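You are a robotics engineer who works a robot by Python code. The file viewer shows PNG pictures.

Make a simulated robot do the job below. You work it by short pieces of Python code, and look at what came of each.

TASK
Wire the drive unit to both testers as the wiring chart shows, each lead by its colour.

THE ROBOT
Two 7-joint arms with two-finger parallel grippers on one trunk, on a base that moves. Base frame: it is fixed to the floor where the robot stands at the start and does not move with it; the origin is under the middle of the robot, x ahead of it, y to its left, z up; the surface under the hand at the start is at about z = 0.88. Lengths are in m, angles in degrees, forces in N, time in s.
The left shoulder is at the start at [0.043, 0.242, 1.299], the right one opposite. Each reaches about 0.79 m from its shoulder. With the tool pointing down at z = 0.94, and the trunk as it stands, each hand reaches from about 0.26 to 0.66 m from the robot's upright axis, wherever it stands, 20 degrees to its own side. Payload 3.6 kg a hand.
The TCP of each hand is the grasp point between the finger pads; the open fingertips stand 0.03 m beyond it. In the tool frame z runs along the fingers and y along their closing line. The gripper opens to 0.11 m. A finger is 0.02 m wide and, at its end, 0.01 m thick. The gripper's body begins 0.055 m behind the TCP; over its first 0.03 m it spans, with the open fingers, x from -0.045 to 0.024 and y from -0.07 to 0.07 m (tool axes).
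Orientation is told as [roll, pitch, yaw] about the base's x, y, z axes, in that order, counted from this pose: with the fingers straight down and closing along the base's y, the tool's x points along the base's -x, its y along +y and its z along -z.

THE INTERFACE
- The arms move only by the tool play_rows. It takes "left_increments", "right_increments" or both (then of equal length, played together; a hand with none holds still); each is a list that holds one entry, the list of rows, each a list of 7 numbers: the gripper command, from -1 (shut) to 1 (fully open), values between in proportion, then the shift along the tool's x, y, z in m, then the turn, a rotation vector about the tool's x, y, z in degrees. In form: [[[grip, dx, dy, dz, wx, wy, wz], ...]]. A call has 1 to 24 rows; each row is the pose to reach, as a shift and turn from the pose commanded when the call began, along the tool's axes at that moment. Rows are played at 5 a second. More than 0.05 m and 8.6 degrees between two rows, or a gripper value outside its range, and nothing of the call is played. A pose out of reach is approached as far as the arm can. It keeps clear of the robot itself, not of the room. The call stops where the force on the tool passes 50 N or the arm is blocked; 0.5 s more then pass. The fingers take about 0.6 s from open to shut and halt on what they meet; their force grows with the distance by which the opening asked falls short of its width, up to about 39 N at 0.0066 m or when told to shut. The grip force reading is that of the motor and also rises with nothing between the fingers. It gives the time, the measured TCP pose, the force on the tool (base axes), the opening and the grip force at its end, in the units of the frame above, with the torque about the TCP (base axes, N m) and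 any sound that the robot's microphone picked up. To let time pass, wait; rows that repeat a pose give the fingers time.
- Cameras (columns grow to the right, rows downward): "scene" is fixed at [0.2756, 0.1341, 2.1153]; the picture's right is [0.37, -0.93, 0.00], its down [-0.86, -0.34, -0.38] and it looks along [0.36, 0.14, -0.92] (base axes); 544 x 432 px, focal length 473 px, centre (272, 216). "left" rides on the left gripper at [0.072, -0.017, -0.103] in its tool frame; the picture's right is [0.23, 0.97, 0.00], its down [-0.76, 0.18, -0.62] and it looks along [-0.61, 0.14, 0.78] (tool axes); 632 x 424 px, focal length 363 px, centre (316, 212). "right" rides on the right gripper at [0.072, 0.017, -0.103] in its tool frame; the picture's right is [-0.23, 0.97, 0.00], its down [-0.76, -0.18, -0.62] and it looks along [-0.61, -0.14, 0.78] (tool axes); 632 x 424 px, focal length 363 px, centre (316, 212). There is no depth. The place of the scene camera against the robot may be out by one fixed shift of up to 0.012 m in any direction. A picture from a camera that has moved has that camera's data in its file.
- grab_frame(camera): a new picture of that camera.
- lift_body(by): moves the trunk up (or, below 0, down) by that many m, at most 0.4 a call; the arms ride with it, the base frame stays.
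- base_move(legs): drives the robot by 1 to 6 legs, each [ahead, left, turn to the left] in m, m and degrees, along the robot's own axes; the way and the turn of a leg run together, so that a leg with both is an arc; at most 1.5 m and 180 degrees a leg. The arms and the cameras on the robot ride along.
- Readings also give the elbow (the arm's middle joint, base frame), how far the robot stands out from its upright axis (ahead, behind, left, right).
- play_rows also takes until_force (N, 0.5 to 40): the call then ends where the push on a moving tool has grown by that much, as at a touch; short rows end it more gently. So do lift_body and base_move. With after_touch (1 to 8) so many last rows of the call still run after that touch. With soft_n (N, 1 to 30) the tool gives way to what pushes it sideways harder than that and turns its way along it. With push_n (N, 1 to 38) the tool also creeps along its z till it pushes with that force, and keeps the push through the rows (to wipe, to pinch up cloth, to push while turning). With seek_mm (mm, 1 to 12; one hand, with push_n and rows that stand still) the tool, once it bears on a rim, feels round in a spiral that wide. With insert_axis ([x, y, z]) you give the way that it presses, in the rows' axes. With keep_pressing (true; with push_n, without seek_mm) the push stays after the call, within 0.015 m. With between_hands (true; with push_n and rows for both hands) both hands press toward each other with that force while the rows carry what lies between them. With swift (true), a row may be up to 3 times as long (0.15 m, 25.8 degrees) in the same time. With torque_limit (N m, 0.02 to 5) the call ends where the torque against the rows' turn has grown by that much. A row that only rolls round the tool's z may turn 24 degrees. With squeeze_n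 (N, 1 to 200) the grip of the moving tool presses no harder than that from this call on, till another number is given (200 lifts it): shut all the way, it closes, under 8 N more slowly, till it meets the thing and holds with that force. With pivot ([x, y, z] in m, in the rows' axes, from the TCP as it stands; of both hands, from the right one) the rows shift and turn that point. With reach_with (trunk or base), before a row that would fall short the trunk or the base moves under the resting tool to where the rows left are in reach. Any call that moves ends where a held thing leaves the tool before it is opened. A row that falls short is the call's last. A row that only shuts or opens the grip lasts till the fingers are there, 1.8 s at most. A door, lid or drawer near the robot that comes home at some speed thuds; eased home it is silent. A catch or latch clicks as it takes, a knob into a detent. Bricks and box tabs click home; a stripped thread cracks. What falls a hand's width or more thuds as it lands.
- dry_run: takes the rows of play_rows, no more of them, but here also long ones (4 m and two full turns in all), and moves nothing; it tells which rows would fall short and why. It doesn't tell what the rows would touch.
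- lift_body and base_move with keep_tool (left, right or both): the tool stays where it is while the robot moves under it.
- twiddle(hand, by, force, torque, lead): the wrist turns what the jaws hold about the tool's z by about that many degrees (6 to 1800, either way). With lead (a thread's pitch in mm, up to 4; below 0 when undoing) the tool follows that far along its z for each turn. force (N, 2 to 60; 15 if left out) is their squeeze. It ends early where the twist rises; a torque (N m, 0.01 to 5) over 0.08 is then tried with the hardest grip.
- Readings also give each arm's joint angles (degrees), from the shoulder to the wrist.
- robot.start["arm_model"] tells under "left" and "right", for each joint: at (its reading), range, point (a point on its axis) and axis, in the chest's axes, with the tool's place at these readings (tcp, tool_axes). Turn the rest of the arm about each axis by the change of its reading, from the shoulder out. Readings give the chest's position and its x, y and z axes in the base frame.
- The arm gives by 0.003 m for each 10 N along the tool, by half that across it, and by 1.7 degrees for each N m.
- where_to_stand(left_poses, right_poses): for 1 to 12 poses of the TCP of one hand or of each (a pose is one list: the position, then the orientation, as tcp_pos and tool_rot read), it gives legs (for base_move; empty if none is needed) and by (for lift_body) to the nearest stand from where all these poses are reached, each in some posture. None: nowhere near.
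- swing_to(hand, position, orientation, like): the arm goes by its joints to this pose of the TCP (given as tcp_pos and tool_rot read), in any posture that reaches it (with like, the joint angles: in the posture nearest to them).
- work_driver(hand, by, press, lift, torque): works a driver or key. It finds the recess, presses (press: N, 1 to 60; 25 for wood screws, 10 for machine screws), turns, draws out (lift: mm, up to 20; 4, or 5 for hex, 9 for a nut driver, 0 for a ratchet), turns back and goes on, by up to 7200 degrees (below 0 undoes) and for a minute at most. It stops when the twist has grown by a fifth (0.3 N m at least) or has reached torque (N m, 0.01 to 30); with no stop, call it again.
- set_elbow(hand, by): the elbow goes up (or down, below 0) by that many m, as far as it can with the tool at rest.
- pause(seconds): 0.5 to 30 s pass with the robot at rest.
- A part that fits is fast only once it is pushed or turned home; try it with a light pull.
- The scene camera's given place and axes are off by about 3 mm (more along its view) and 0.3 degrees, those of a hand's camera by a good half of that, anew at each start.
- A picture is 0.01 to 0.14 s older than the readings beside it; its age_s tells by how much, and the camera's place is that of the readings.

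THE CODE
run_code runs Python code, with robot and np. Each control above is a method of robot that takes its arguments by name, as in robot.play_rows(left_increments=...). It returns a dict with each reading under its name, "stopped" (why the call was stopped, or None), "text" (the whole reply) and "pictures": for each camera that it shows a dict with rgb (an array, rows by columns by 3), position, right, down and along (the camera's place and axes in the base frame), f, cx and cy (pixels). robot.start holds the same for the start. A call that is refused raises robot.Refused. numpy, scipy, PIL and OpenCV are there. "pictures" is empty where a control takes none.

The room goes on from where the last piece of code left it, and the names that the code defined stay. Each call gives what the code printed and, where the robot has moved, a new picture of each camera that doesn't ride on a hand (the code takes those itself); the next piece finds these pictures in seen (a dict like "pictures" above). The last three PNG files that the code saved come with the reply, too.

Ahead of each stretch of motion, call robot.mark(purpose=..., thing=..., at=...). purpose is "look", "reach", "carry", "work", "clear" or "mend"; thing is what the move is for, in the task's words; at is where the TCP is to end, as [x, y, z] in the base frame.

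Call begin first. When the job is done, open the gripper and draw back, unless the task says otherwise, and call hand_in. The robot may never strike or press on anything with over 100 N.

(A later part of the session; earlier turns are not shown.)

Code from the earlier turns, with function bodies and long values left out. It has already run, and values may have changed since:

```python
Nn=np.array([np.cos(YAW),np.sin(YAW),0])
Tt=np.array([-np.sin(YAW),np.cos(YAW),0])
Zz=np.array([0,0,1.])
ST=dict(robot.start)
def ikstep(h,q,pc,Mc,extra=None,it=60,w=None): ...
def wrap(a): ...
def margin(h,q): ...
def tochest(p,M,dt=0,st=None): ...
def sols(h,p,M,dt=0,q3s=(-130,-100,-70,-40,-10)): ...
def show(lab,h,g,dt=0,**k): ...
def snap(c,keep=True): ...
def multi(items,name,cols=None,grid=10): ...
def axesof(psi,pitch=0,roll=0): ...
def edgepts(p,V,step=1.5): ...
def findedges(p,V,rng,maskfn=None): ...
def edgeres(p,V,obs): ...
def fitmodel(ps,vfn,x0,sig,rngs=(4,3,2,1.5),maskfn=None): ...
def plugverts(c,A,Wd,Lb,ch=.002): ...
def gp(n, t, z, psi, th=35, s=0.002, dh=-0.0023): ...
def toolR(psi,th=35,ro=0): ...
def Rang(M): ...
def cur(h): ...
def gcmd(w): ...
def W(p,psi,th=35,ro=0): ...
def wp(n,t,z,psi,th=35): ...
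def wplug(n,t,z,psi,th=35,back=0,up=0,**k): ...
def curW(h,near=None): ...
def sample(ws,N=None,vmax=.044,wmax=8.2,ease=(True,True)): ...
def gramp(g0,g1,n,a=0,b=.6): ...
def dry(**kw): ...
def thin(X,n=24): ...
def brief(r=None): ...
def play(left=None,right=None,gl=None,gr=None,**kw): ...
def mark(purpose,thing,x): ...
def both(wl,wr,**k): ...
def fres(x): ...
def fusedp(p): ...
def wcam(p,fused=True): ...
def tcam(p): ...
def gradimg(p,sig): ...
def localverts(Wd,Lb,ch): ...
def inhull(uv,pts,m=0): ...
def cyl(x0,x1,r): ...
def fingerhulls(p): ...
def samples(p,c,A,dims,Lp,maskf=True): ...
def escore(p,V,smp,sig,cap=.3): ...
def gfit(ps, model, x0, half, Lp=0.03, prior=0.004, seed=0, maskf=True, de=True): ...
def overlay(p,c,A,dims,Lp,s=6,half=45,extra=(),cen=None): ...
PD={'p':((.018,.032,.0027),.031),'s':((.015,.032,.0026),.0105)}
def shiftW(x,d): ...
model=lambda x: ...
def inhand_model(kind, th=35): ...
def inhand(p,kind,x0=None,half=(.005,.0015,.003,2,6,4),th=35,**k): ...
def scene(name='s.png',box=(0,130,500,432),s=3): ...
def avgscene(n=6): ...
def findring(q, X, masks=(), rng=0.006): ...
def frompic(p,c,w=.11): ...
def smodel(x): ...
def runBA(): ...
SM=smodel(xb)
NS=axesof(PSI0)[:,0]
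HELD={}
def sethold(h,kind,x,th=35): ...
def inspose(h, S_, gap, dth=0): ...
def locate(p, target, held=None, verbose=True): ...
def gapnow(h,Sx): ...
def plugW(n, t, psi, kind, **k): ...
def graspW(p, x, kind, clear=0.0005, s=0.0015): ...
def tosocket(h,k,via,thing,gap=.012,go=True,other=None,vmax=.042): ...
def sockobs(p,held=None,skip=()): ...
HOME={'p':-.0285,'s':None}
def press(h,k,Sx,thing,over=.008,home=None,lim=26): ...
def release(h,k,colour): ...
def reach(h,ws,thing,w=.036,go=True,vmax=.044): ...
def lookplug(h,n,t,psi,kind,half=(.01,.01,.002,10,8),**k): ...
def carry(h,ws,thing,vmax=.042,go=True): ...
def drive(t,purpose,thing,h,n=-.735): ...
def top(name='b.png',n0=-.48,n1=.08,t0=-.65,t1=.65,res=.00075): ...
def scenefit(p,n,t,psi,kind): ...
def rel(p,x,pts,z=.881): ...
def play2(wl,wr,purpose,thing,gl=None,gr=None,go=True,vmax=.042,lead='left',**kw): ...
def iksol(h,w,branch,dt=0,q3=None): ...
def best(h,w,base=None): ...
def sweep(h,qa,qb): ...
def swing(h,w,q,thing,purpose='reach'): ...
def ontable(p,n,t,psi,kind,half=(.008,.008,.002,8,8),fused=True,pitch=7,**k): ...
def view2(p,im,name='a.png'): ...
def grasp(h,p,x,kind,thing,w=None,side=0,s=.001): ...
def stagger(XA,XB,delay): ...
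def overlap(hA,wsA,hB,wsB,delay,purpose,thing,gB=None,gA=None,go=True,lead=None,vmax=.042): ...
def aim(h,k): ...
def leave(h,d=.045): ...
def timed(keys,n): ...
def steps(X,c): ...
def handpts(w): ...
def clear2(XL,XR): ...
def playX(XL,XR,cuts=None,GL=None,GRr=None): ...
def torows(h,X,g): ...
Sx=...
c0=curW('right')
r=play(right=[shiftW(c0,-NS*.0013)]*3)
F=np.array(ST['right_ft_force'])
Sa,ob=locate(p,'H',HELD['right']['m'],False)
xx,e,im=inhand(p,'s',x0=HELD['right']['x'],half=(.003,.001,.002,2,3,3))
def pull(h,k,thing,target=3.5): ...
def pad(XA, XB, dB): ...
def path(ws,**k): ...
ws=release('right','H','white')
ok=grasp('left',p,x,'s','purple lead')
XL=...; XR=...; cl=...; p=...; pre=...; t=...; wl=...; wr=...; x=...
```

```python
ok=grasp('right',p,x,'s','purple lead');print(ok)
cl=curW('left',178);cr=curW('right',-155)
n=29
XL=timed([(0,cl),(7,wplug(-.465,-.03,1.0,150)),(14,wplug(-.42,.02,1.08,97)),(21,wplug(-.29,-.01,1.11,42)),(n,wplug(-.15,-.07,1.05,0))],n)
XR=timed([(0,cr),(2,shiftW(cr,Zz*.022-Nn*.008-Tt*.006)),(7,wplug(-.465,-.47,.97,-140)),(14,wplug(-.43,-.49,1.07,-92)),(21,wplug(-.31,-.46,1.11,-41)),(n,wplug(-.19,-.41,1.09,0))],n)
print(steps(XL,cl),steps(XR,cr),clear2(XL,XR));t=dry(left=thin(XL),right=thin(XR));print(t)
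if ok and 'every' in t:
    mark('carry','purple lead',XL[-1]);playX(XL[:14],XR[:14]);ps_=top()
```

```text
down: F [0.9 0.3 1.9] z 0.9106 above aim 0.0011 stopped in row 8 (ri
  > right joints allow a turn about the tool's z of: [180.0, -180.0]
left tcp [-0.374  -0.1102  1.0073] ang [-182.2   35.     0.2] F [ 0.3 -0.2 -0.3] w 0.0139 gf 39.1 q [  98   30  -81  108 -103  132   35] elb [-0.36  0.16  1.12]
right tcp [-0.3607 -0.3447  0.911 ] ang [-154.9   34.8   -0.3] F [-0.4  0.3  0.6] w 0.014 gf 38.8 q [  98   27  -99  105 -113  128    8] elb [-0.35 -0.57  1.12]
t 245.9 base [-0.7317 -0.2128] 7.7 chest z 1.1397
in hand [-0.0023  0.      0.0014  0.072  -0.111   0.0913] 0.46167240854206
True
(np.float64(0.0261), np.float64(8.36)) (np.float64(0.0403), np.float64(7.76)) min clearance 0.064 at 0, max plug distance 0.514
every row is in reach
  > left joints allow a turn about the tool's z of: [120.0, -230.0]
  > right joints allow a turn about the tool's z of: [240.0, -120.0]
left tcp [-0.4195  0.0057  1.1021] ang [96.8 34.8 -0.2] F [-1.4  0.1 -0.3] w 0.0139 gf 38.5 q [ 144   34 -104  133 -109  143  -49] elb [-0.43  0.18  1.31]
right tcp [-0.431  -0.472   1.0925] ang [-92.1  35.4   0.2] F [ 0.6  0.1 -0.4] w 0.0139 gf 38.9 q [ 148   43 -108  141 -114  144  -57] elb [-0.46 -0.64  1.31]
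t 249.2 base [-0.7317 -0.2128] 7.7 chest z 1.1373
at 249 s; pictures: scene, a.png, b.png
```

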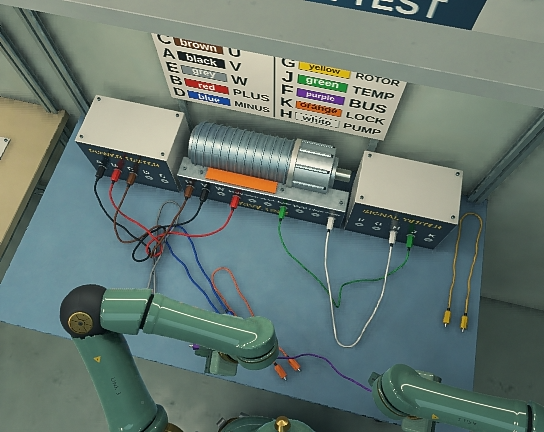

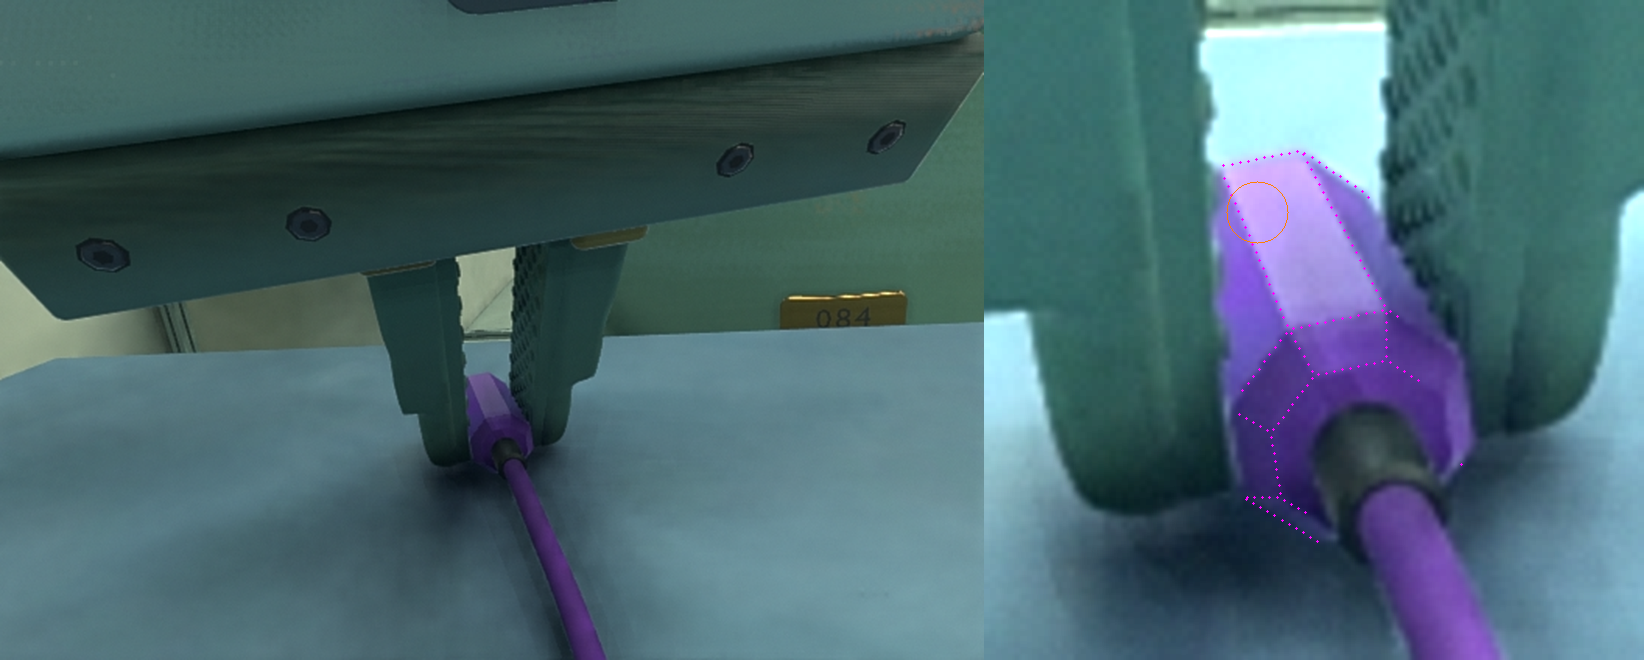

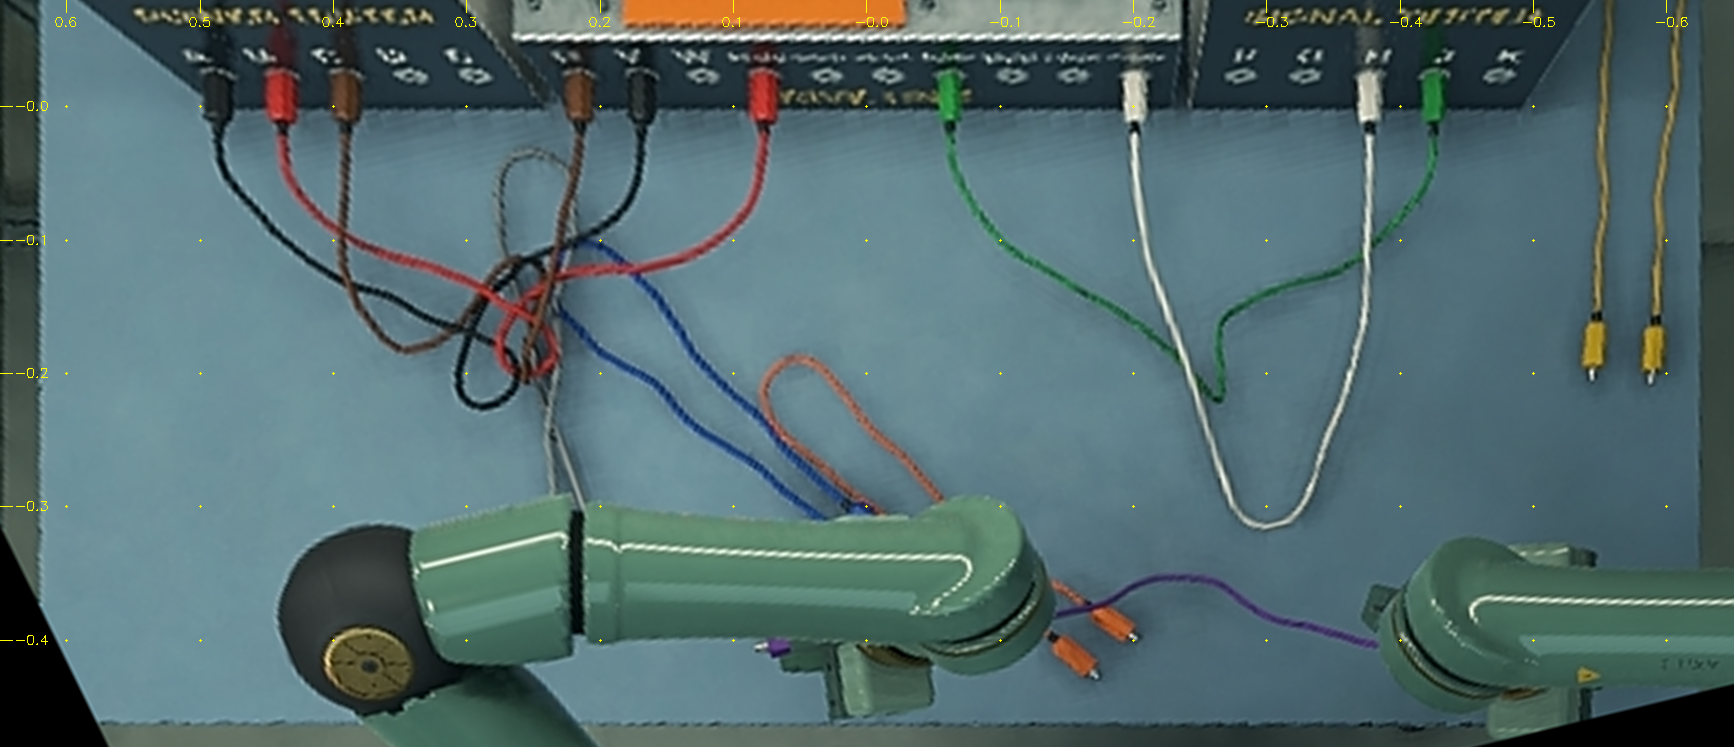

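```python
cl=curW('left',97);cr=curW('right',-92);tg=inspose('left',SM['BUS'],.012)
wl=[cl,wplug(-.29,0,1.11,45),wplug(-.14,-.07,1.04,4),shiftW(tg,-NS*.028+Zz*.015),tg]
wr=[cr,wplug(-.31,-.46,1.115,-45),wplug(-.17,-.40,1.07,-5),wplug(-.11,-.345,1.0,0)]
XL,XR=both(wl,wr,vmax=.042);print(clear2(XL,XR))
ok=play2(wl,wr,'carry','purple lead to BUS')
if ok: Sx=aim('left','BUS')
```

```text
min clearance 0.082 at 1, max plug distance 0.511
17 every row is in reach
  > left joints allow a turn about the tool's z of: [50.0, -320.0]
  > right joints allow a turn about the tool's z of: [320.0, -60.0]
left tcp [-0.0535 -0.1108  0.9609] ang [-0.1 35.4  0.3] F [ 0.1 -0.5 -0.3] w 0.0139 gf 39.1 q [ 113   20 -112   81 -129   69 -128] elb [-0.34  0.11  1.18]
right tcp [-0.1246 -0.3496  1.0194] ang [-0.1 34.7 -0.1] F [ 0.5 -0.1 -0.8] w 0.0139 gf 38.8 q [ 124   32 -111  102 -130   78 -126] elb [-0.38 -0.59  1.23]
t 253.1 base [-0.7317 -0.2128] 7.7 chest z 1.1373
in hand [-0.0032 -0.0001  0.0016  0.8754 -0.6235  0.0346] 0.47135651382289706
rings ['MINUS', 'ROTOR', 'LOCK'] shift [-0.0006 -0.001   0.0004] rms 0.18
tip offset [ 0.0094  0.0014 -0.0027]
at 253 s; pictures: scene, l.png
```

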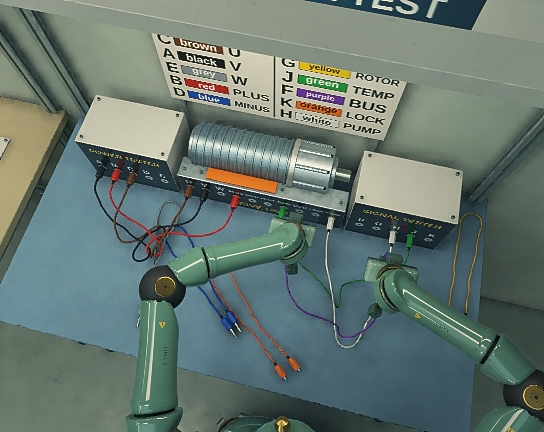

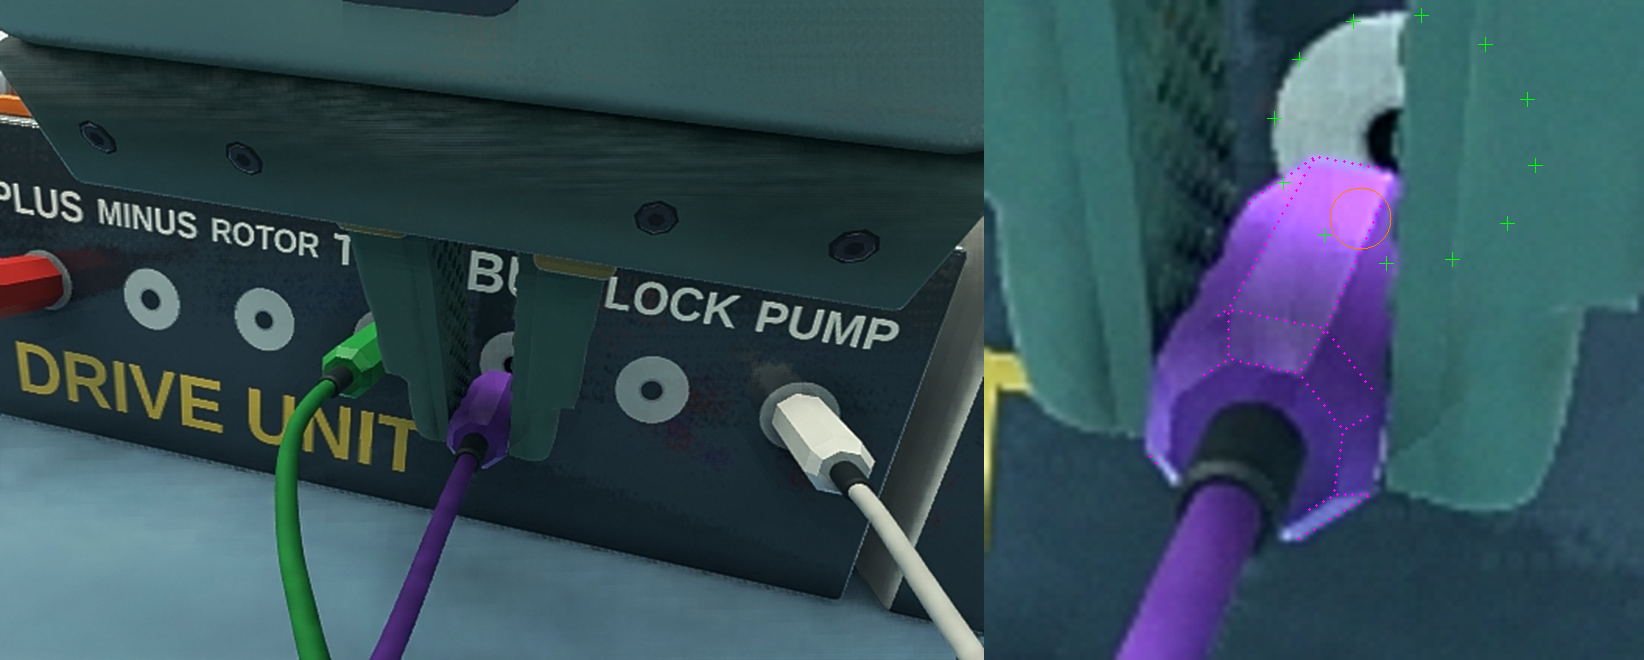

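```python
def closein(h,k,Sx,thing,tol=.002):
    g=gapnow(h,Sx)
    if np.hypot(g[1],g[2])<tol: return Sx
    mark('work',thing+' into '+k,inspose(h,Sx,HOME[HELD[h]['kind']]))
    play(**{h:[inspose(h,Sx,(g[0]+.005)/2),inspose(h,Sx,.005)]});return aim(h,k)
def seat(h,k,thing):
    global Sx
    Sx=closein(h,k,Sx,thing);g=gapnow(h,Sx)
    if np.hypot(g[1],g[2])>.0025: print('not lined up');return False
    r,F,d=press(h,k,Sx,thing,over=.007);lim=-.025 if HELD[h]['kind']=='p' else -.0058
    if d<lim: Fp,tp_=pull(h,k,thing);return 'snap' in r['text'] and tp_<lim
    return False
print(seat('left','BUS','purple lead'))
ps_=top()
xo1=scenefit(ps_,-.412,-.157,220,'s');xo2=scenefit(ps_,-.385,-.185,230,'s')
```

```text
in hand [-0.0035 -0.0002  0.0017  0.4157 -0.6967  0.0543] 0.47455455165270066
rings ['MINUS', 'ROTOR', 'LOCK', 'PUMP'] shift [-0.0002  0.002   0.002 ] rms 0.56
tip offset [ 0.0061 -0.0005  0.0004]
press: None ['heard: snap'] F [-16.3   0.7   0.3] T [0.0, 0.33, 0.01] tip [-0.0083 -0.0014 -0.0018]
pull: F [ 5.4 -1.8 -1.7] [] tip [-0.0083 -0.0004  0.0007] ['MINUS', 'ROTOR', 'LOCK', 'PUMP']
True
scene fit [ -0.4118  -0.1547   0.8865 227.796    0.2808   0.0032] 0.7420781692476145
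scene fit [ -0.3865  -0.1829   0.8865 232.3577   0.0195  -0.0015] 0.7428615413236529
at 258 s; pictures: scene, l.png, a.png, b.png
```

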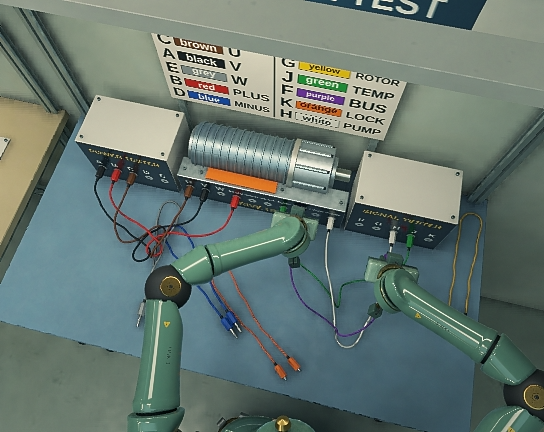

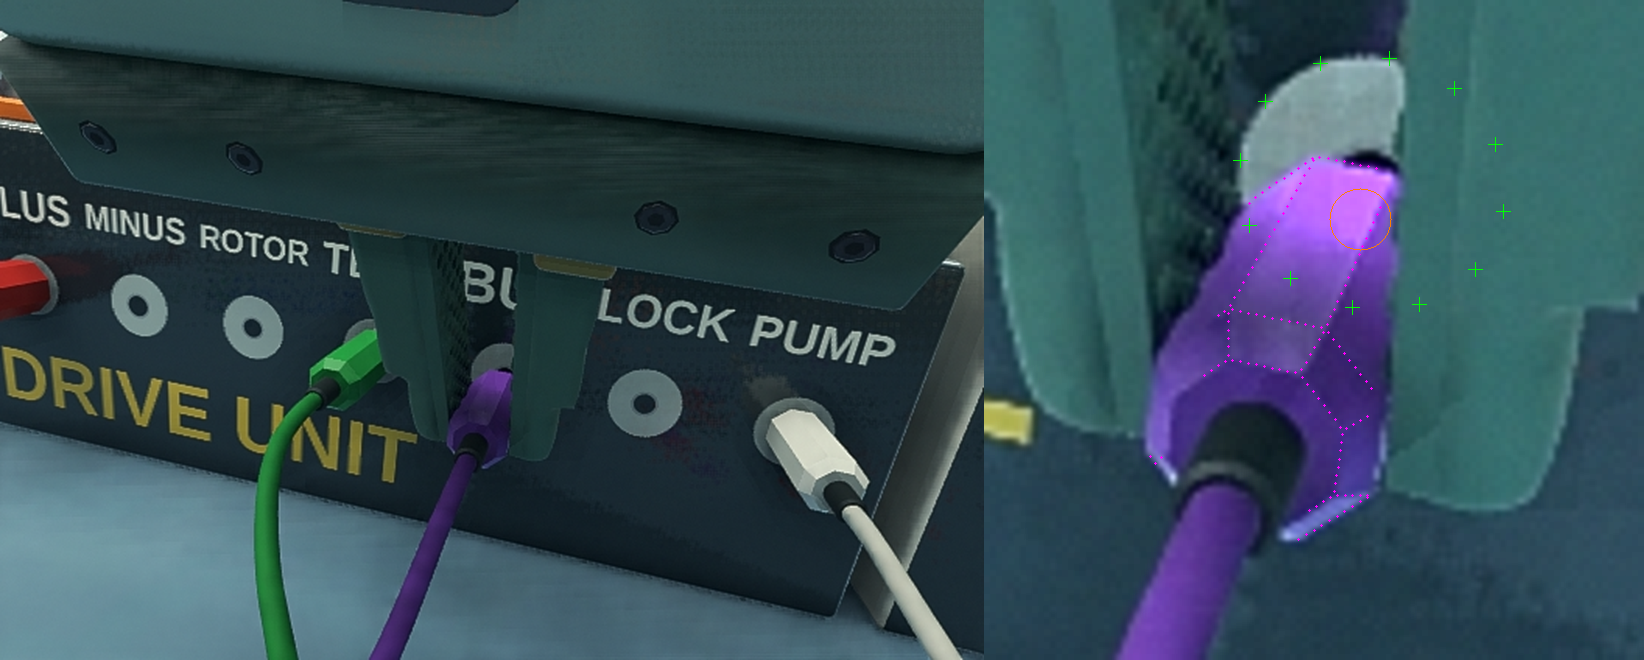

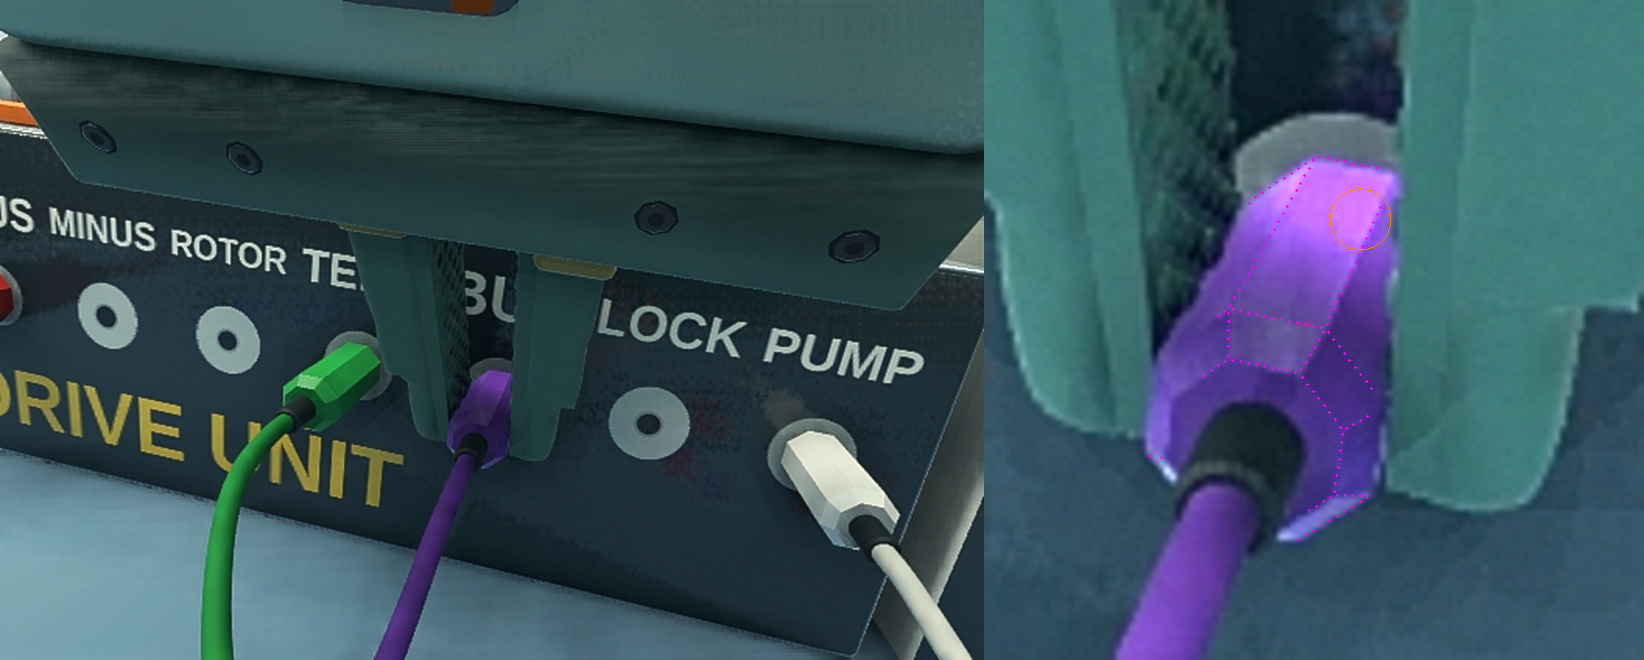

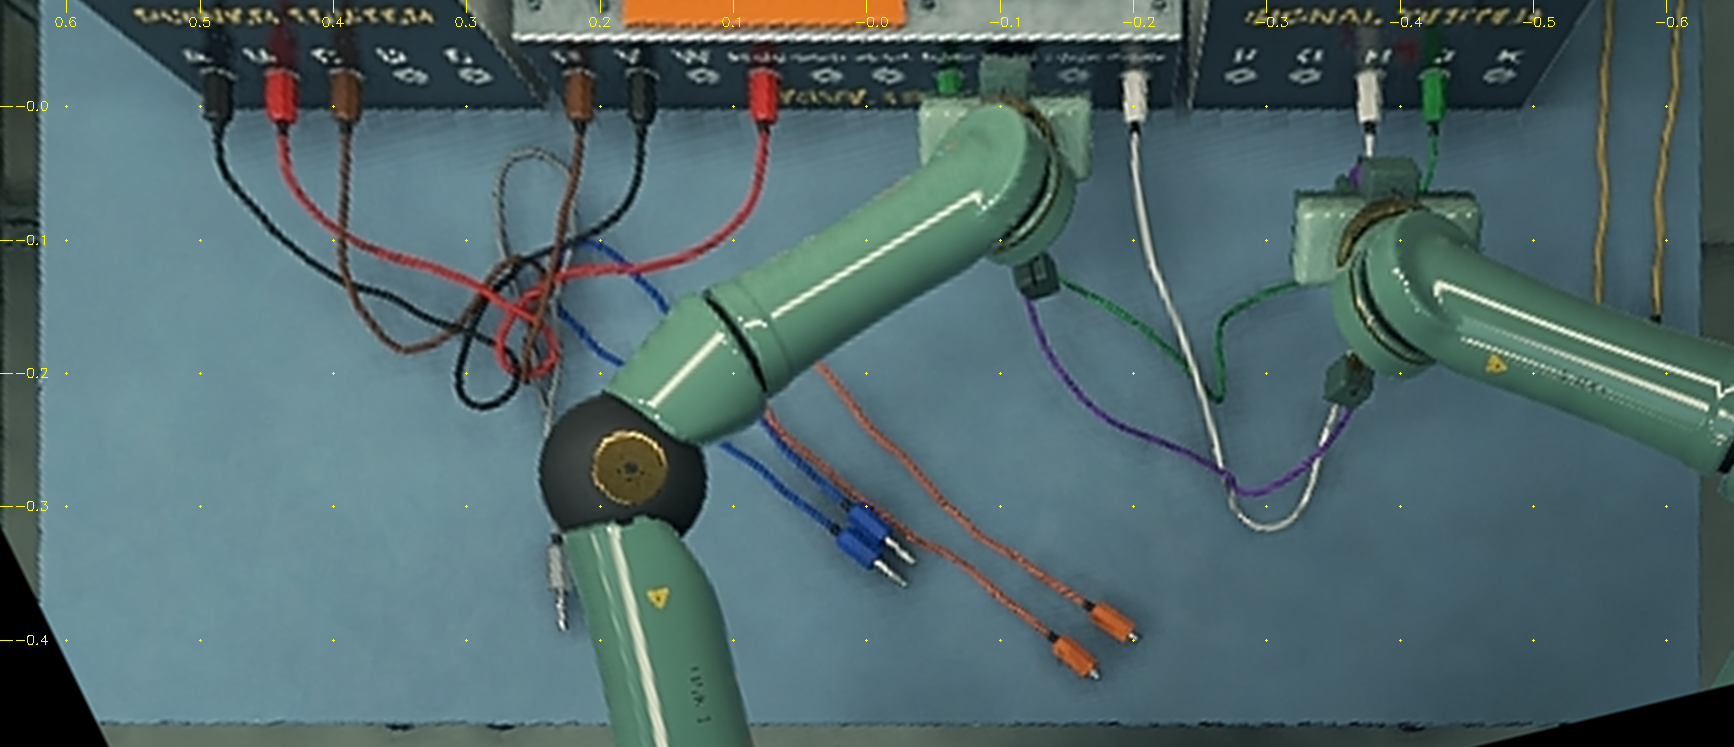

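```python
ws=release('left','BUS','purple')
cr=curW('right',0);tg=inspose('right',SM['F'],.012)
wl=ws+[wp(-.17,-.02,1.05,35),wp(-.28,.0,1.07,100),wp(-.36,-.05,1.04,168)]
wr=[cr,shiftW(tg,-NS*.035+Zz*.018-Tt*.008),tg]
XL,XR=pad(path(wl,vmax=.042),path(wr,vmax=.03),4)
print(len(XL),clear2(XL,XR));t=dry(left=thin(XL),right=thin(XR));print(t)
if 'every' in t:
    mark('carry','purple lead to F',tg);playX(XL,XR);Sx=aim('right','F')
```

```text
24 min clearance 0.062 at 13, max plug distance 0.417
every row is in reach
  > left joints allow a turn about the tool's z of: [180.0, -170.0]
  > right joints allow a turn about the tool's z of: [320.0, -50.0]
left tcp [-0.3577 -0.0487  1.0401] ang [168.1  35.3  -0.2] F [-0.5 -0.   0. ] w 0.0309 gf 0.1 q [ 114   36  -95  107 -100  136   12] elb [-0.37  0.19  1.19]
right tcp [-0.0565 -0.2747  0.9646] ang [-0.2 35.1  0.1] F [-0.7 -0.4 -0.1] w 0.0139 gf 39.3 q [ 112   14 -109   76 -130   72 -128] elb [-0.33 -0.5   1.18]
t 263.8 base [-0.7317 -0.2128] 7.7 chest z 1.1382
in hand [-0.003   0.0002  0.0018  0.3474  0.2887  0.0208] 0.48514388442928913
rings ['LOCK', 'PUMP', 'G', 'H', 'J', 'K'] shift [-0.0005  0.0006  0.0014] rms 0.75
tip offset [ 0.0119 -0.0005  0.0002]
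at 264 s; pictures: scene, r.png
```

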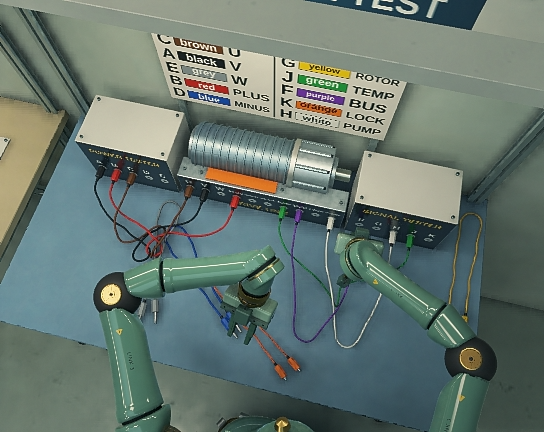

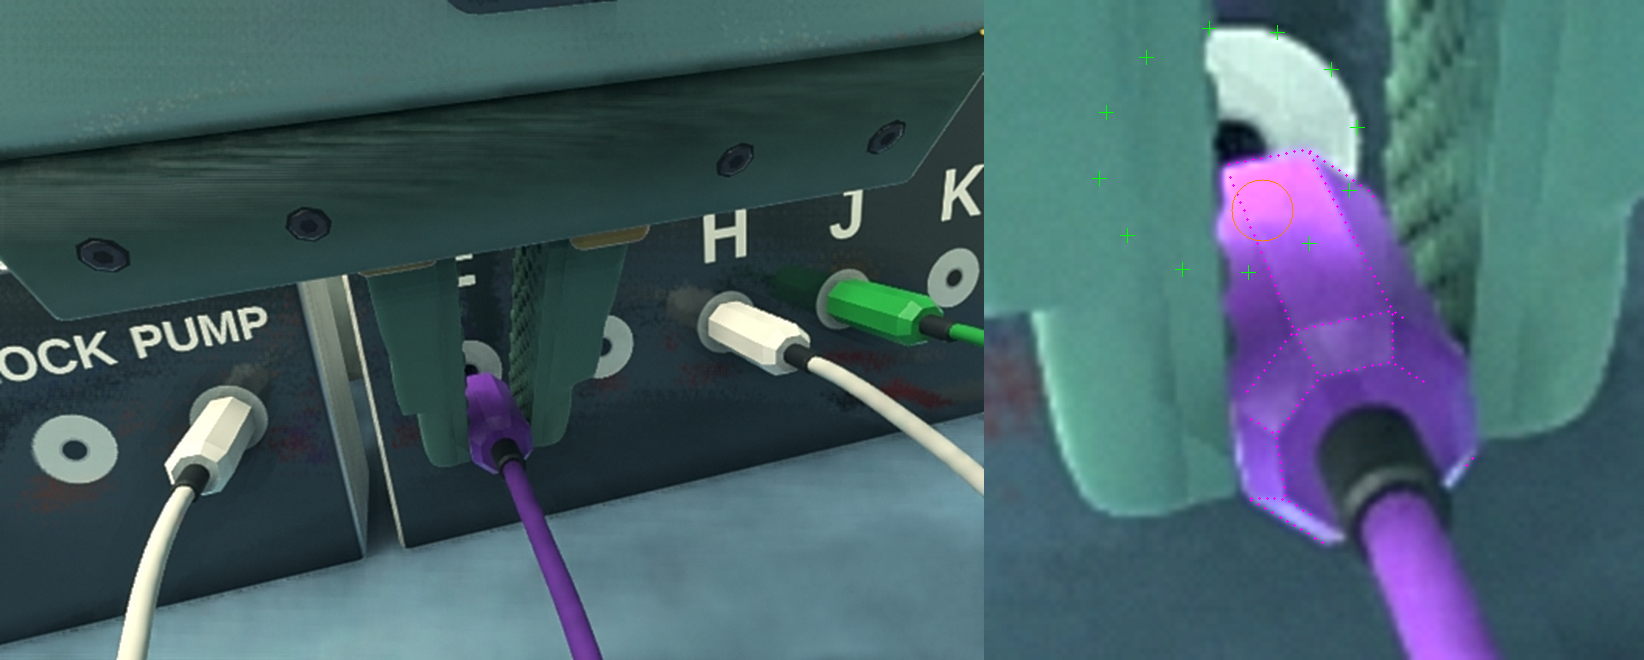

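```python
print(seat('right','F','purple lead'))
ps_=top()
xo1=scenefit(ps_,-.412,-.155,226,'s');xo2=scenefit(ps_,-.386,-.183,231,'s')
```

```text
press: None ['heard: snap'] F [-16.7  -3.6  -1.5] T [-0.14, 0.41, -0.06] tip [-0.0087 -0.0001  0.    ]
pull: F [4.3 0.2 1. ] [] tip [-0.0085  0.0003  0.0006] ['LOCK', 'PUMP', 'G', 'H', 'J']
True
scene fit [ -0.4117  -0.1544   0.8865 228.441    0.2901   0.0033] 0.7468553849200655
scene fit [ -0.3869  -0.1825   0.8865 234.6322   0.0873  -0.0007] 0.7505669982961116
at 268 s; pictures: scene, a.png, b.png
```

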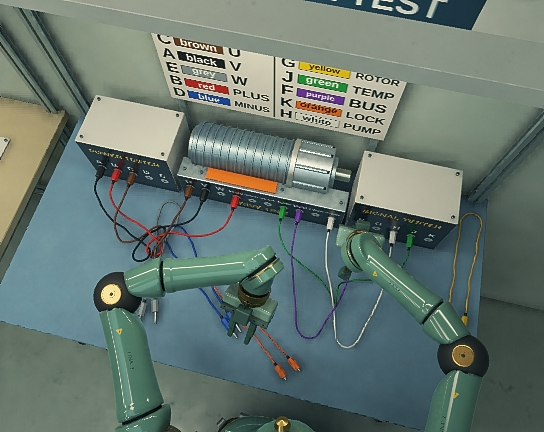

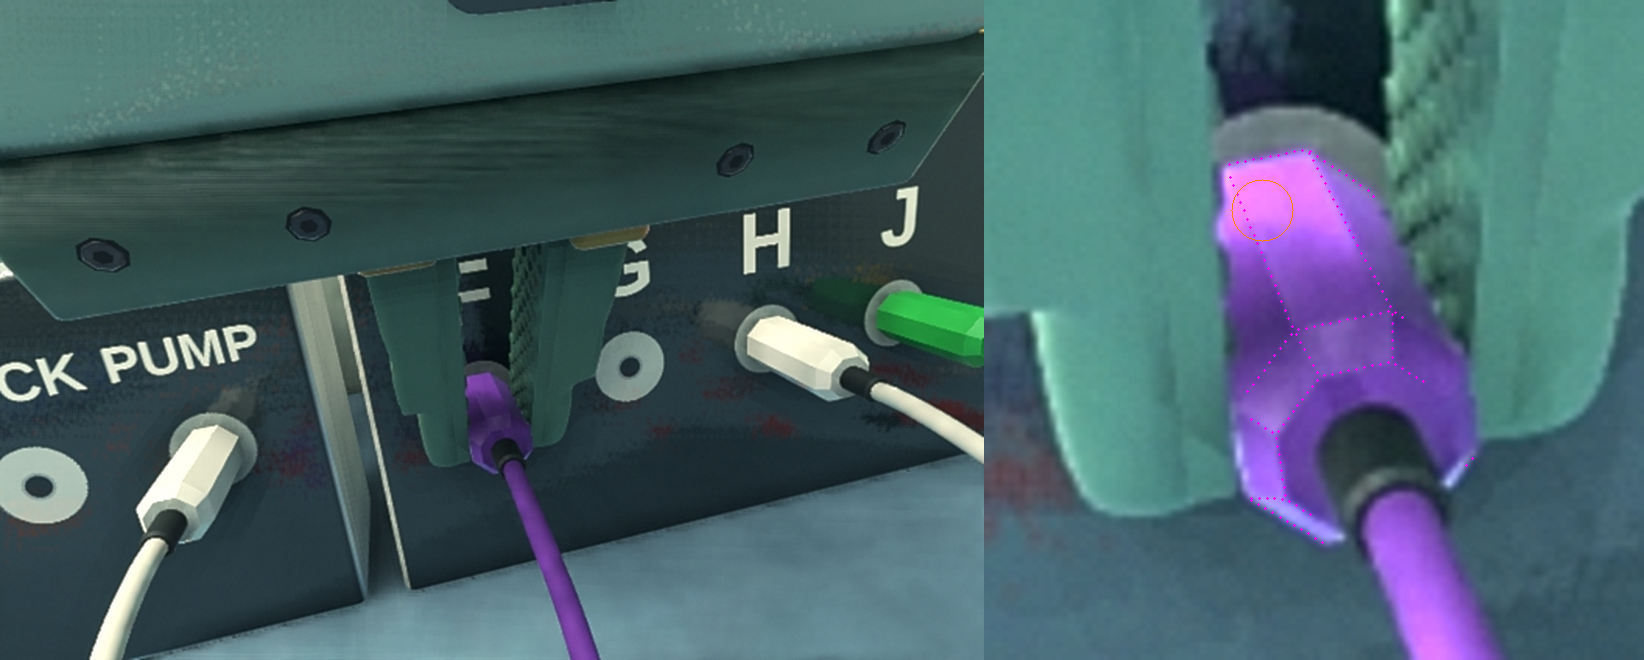

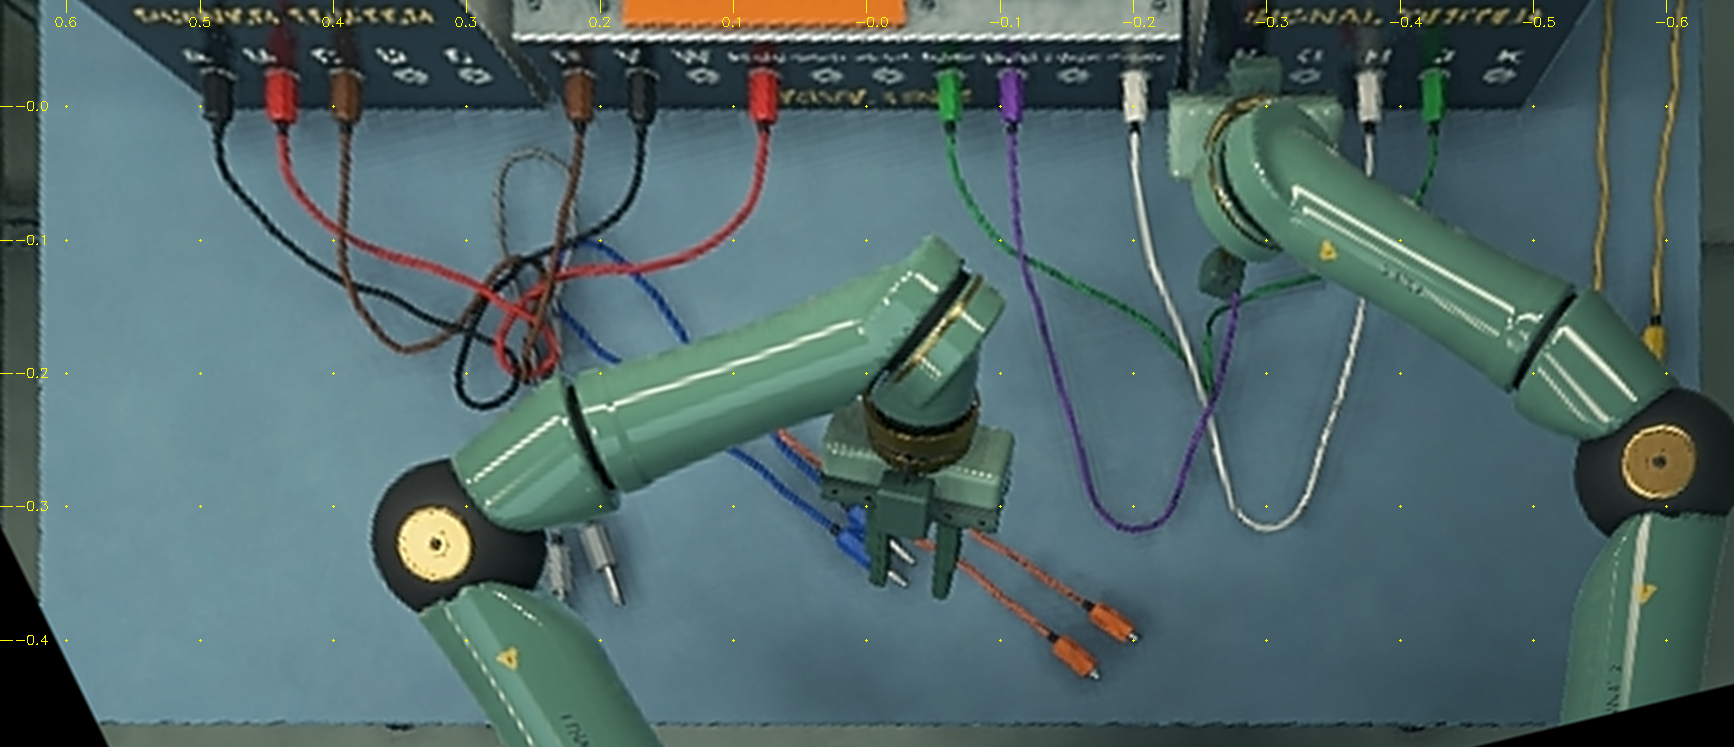

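```python
ws=release('right','F','purple')
wr=ws+[wp(-.17,-.37,1.05,-35),wp(-.27,-.42,1.06,-85),wp(-.35,-.40,1.03,-122)]
cl=curW('left',168);pre=plugW(-.414,-.1545,228,'s',back=.025,up=.012)
wl=[cl,shiftW(plugW(-.41,-.135,215,'s',back=.04),Zz*.04),pre]
XR,XL=pad(path(wr,vmax=.042),path(wl,vmax=.03),5)
print(len(XL),clear2(XL,XR));t=dry(left=thin(XL),right=thin(XR));print(t)
if 'every' in t:
    mark('reach','orange lead',pre);playX(XL,XR);p,x,e=lookplug('left',-.414,-.1545,228,'s')
    print(dry(left=[graspW(p,x,'s',clear=-.004)]))
```

```text
19 min clearance 0.070 at 1, max plug distance 0.421
every row is in reach
  > left joints allow a turn about the tool's z of: [270.0, -70.0]
  > right joints allow a turn about the tool's z of: [220.0, -140.0]
left tcp [-0.3949 -0.1334  0.9446] ang [-132.2   34.9    0.1] F [-0.2 -0.3  0.9] w 0.0309 gf 0.1 q [  82   43  -75  125 -101   93   99] elb [-0.4   0.22  1.06]
right tcp [-0.3506 -0.3972  1.0345] ang [-121.8   34.9   -0.3] F [0.3 0.5 0.3] w 0.0309 gf 0.0 q [ 124   29 -106  113 -117  144  -35] elb [-0.37 -0.58  1.24]
t 272.4 base [-0.7317 -0.2128] 7.7 chest z 1.138
plug [ -0.4147  -0.1558   0.887  230.0099   0.3217  -0.1204] 0.6539252980083948
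every row is in reach
at 272 s; pictures: scene, a.png
```

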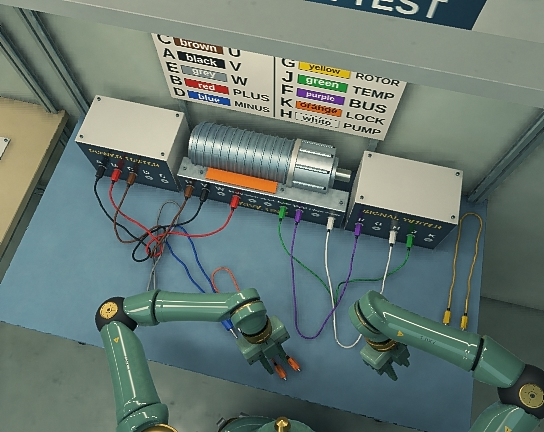

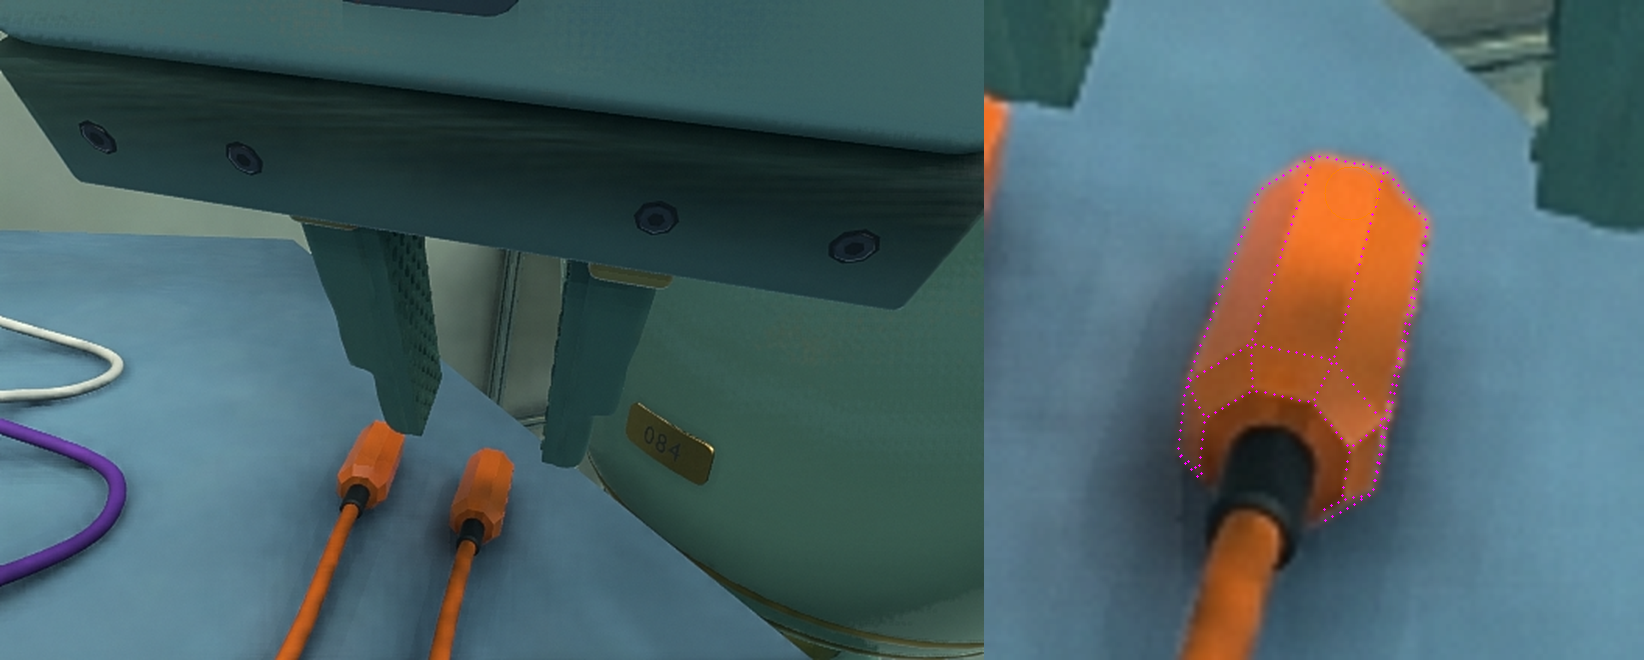

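```python
ok=grasp('left',p,x,'s','orange lead',w=.027);print(ok)
if ok:
    cl=curW('left',230);cr=curW('right',-122)
    wl=[cl,shiftW(cl,Zz*.04+Tt*.005),wplug(-.385,-.07,1.03,210),wplug(-.38,.13,1.08,160)]
    pre=plugW(-.3895,-.183,-126,'s',back=.022,up=.014)
    wr=[cr,shiftW(plugW(-.385,-.24,-125,'s',back=.035),Zz*.04),pre]
    XL,XR=pad(path(wl,vmax=.04),path(wr,vmax=.035),6)
    print(len(XL),clear2(XL,XR));t=dry(left=thin(XL),right=thin(XR));print(t)
    print(dry(right=[pre,plugW(-.3895,-.183,-126,'s',up=-.004)]))
```

```text
down: F [-1.1 -0.4  2.5] z 0.9095 above aim -0.0005 stopped in row 8 (le
  > left joints allow a turn about the tool's z of: [270.0, -70.0]
left tcp [-0.4026 -0.1424  0.9111] ang [-130.    35.2   -0.2] F [0.5 0.2 0.4] w 0.0137 gf 39.4 q [  78   42  -77  126 -105   88  103] elb [-0.41  0.22  1.04]
right tcp [-0.3504 -0.3971  1.0345] ang [-121.8   34.9   -0.4] F [ 0.3  0.8 -0.1] w 0.0309 gf 0.1 q [ 124   29 -106  113 -117  144  -35] elb [-0.37 -0.58  1.24]
t 275.6 base [-0.7317 -0.2128] 7.7 chest z 1.138
in hand [-0.0015 -0.0001  0.0014  1.1312 -0.4382  0.174 ] 0.5287157550214803
True
16 min clearance 0.027 at 15, max plug distance 0.392
every row is in reach
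right hand would fall short: row 1, 2 (row 1: the arm would meet the other arm; short by 0.053 m and 1.0 degrees; the last pose is in reach with the trunk moved by -0.15 m; with reach_with the robot looks for a place from which the rows are in reach)
at 276 s; pictures: scene, a.png
```

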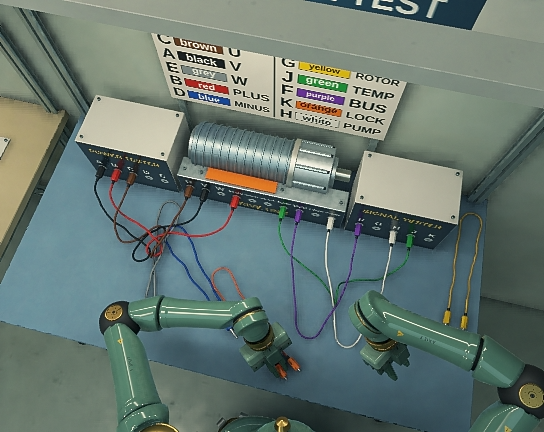

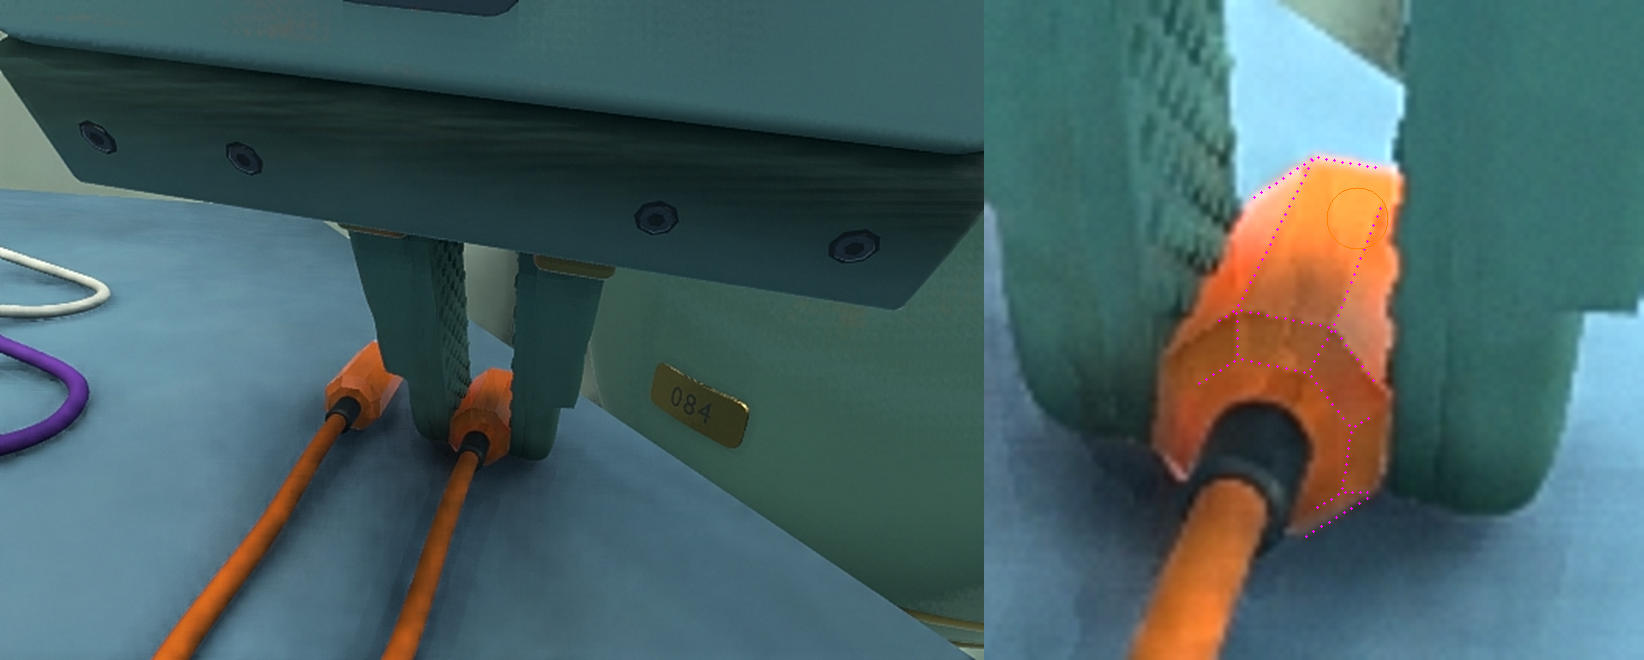

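```python
wl=[cl,shiftW(cl,Zz*.04+Tt*.005),wplug(-.385,-.06,1.03,212),wplug(-.37,.16,1.07,175)]
XL,XR=pad(path(wl,vmax=.04),path(wr,vmax=.035),6)
print(len(XL),clear2(XL,XR));t=dry(left=thin(XL),right=thin(XR));print(t)
if 'every' in t:
    mark('reach','orange lead',pre);playX(XL,XR);p,x,e=lookplug('right',-.3895,-.183,-126,'s')
    print(dry(right=[graspW(p,x,'s',clear=-.004)]));ps_=top()
```

```text
16 min clearance 0.061 at 15, max plug distance 0.437
every row is in reach
  > left joints allow a turn about the tool's z of: [140.0, -210.0]
  > right joints allow a turn about the tool's z of: [200.0, -160.0]
left tcp [-0.3579  0.1599  1.0935] ang [-184.7   34.6    0.2] F [0.7 0.  0.4] w 0.0137 gf 39.4 q [ 152   59 -135  102 -117  158  -36] elb [-0.51  0.29  1.26]
right tcp [-0.3715 -0.1587  0.9424] ang [-126.    34.9   -0.1] F [ 0.9 -0.  -0.4] w 0.0309 gf 0.0 q [ 105  -13 -100   77 -117  140  -17] elb [-0.34 -0.36  1.14]
t 279.5 base [-0.7317 -0.2128] 7.7 chest z 1.1371
plug [  -0.3802   -0.1685    0.8865 -128.61      0.2296   -0.0866] 0.6276837088023562
every row is in reach
at 279 s; pictures: scene, a.png, b.png
```

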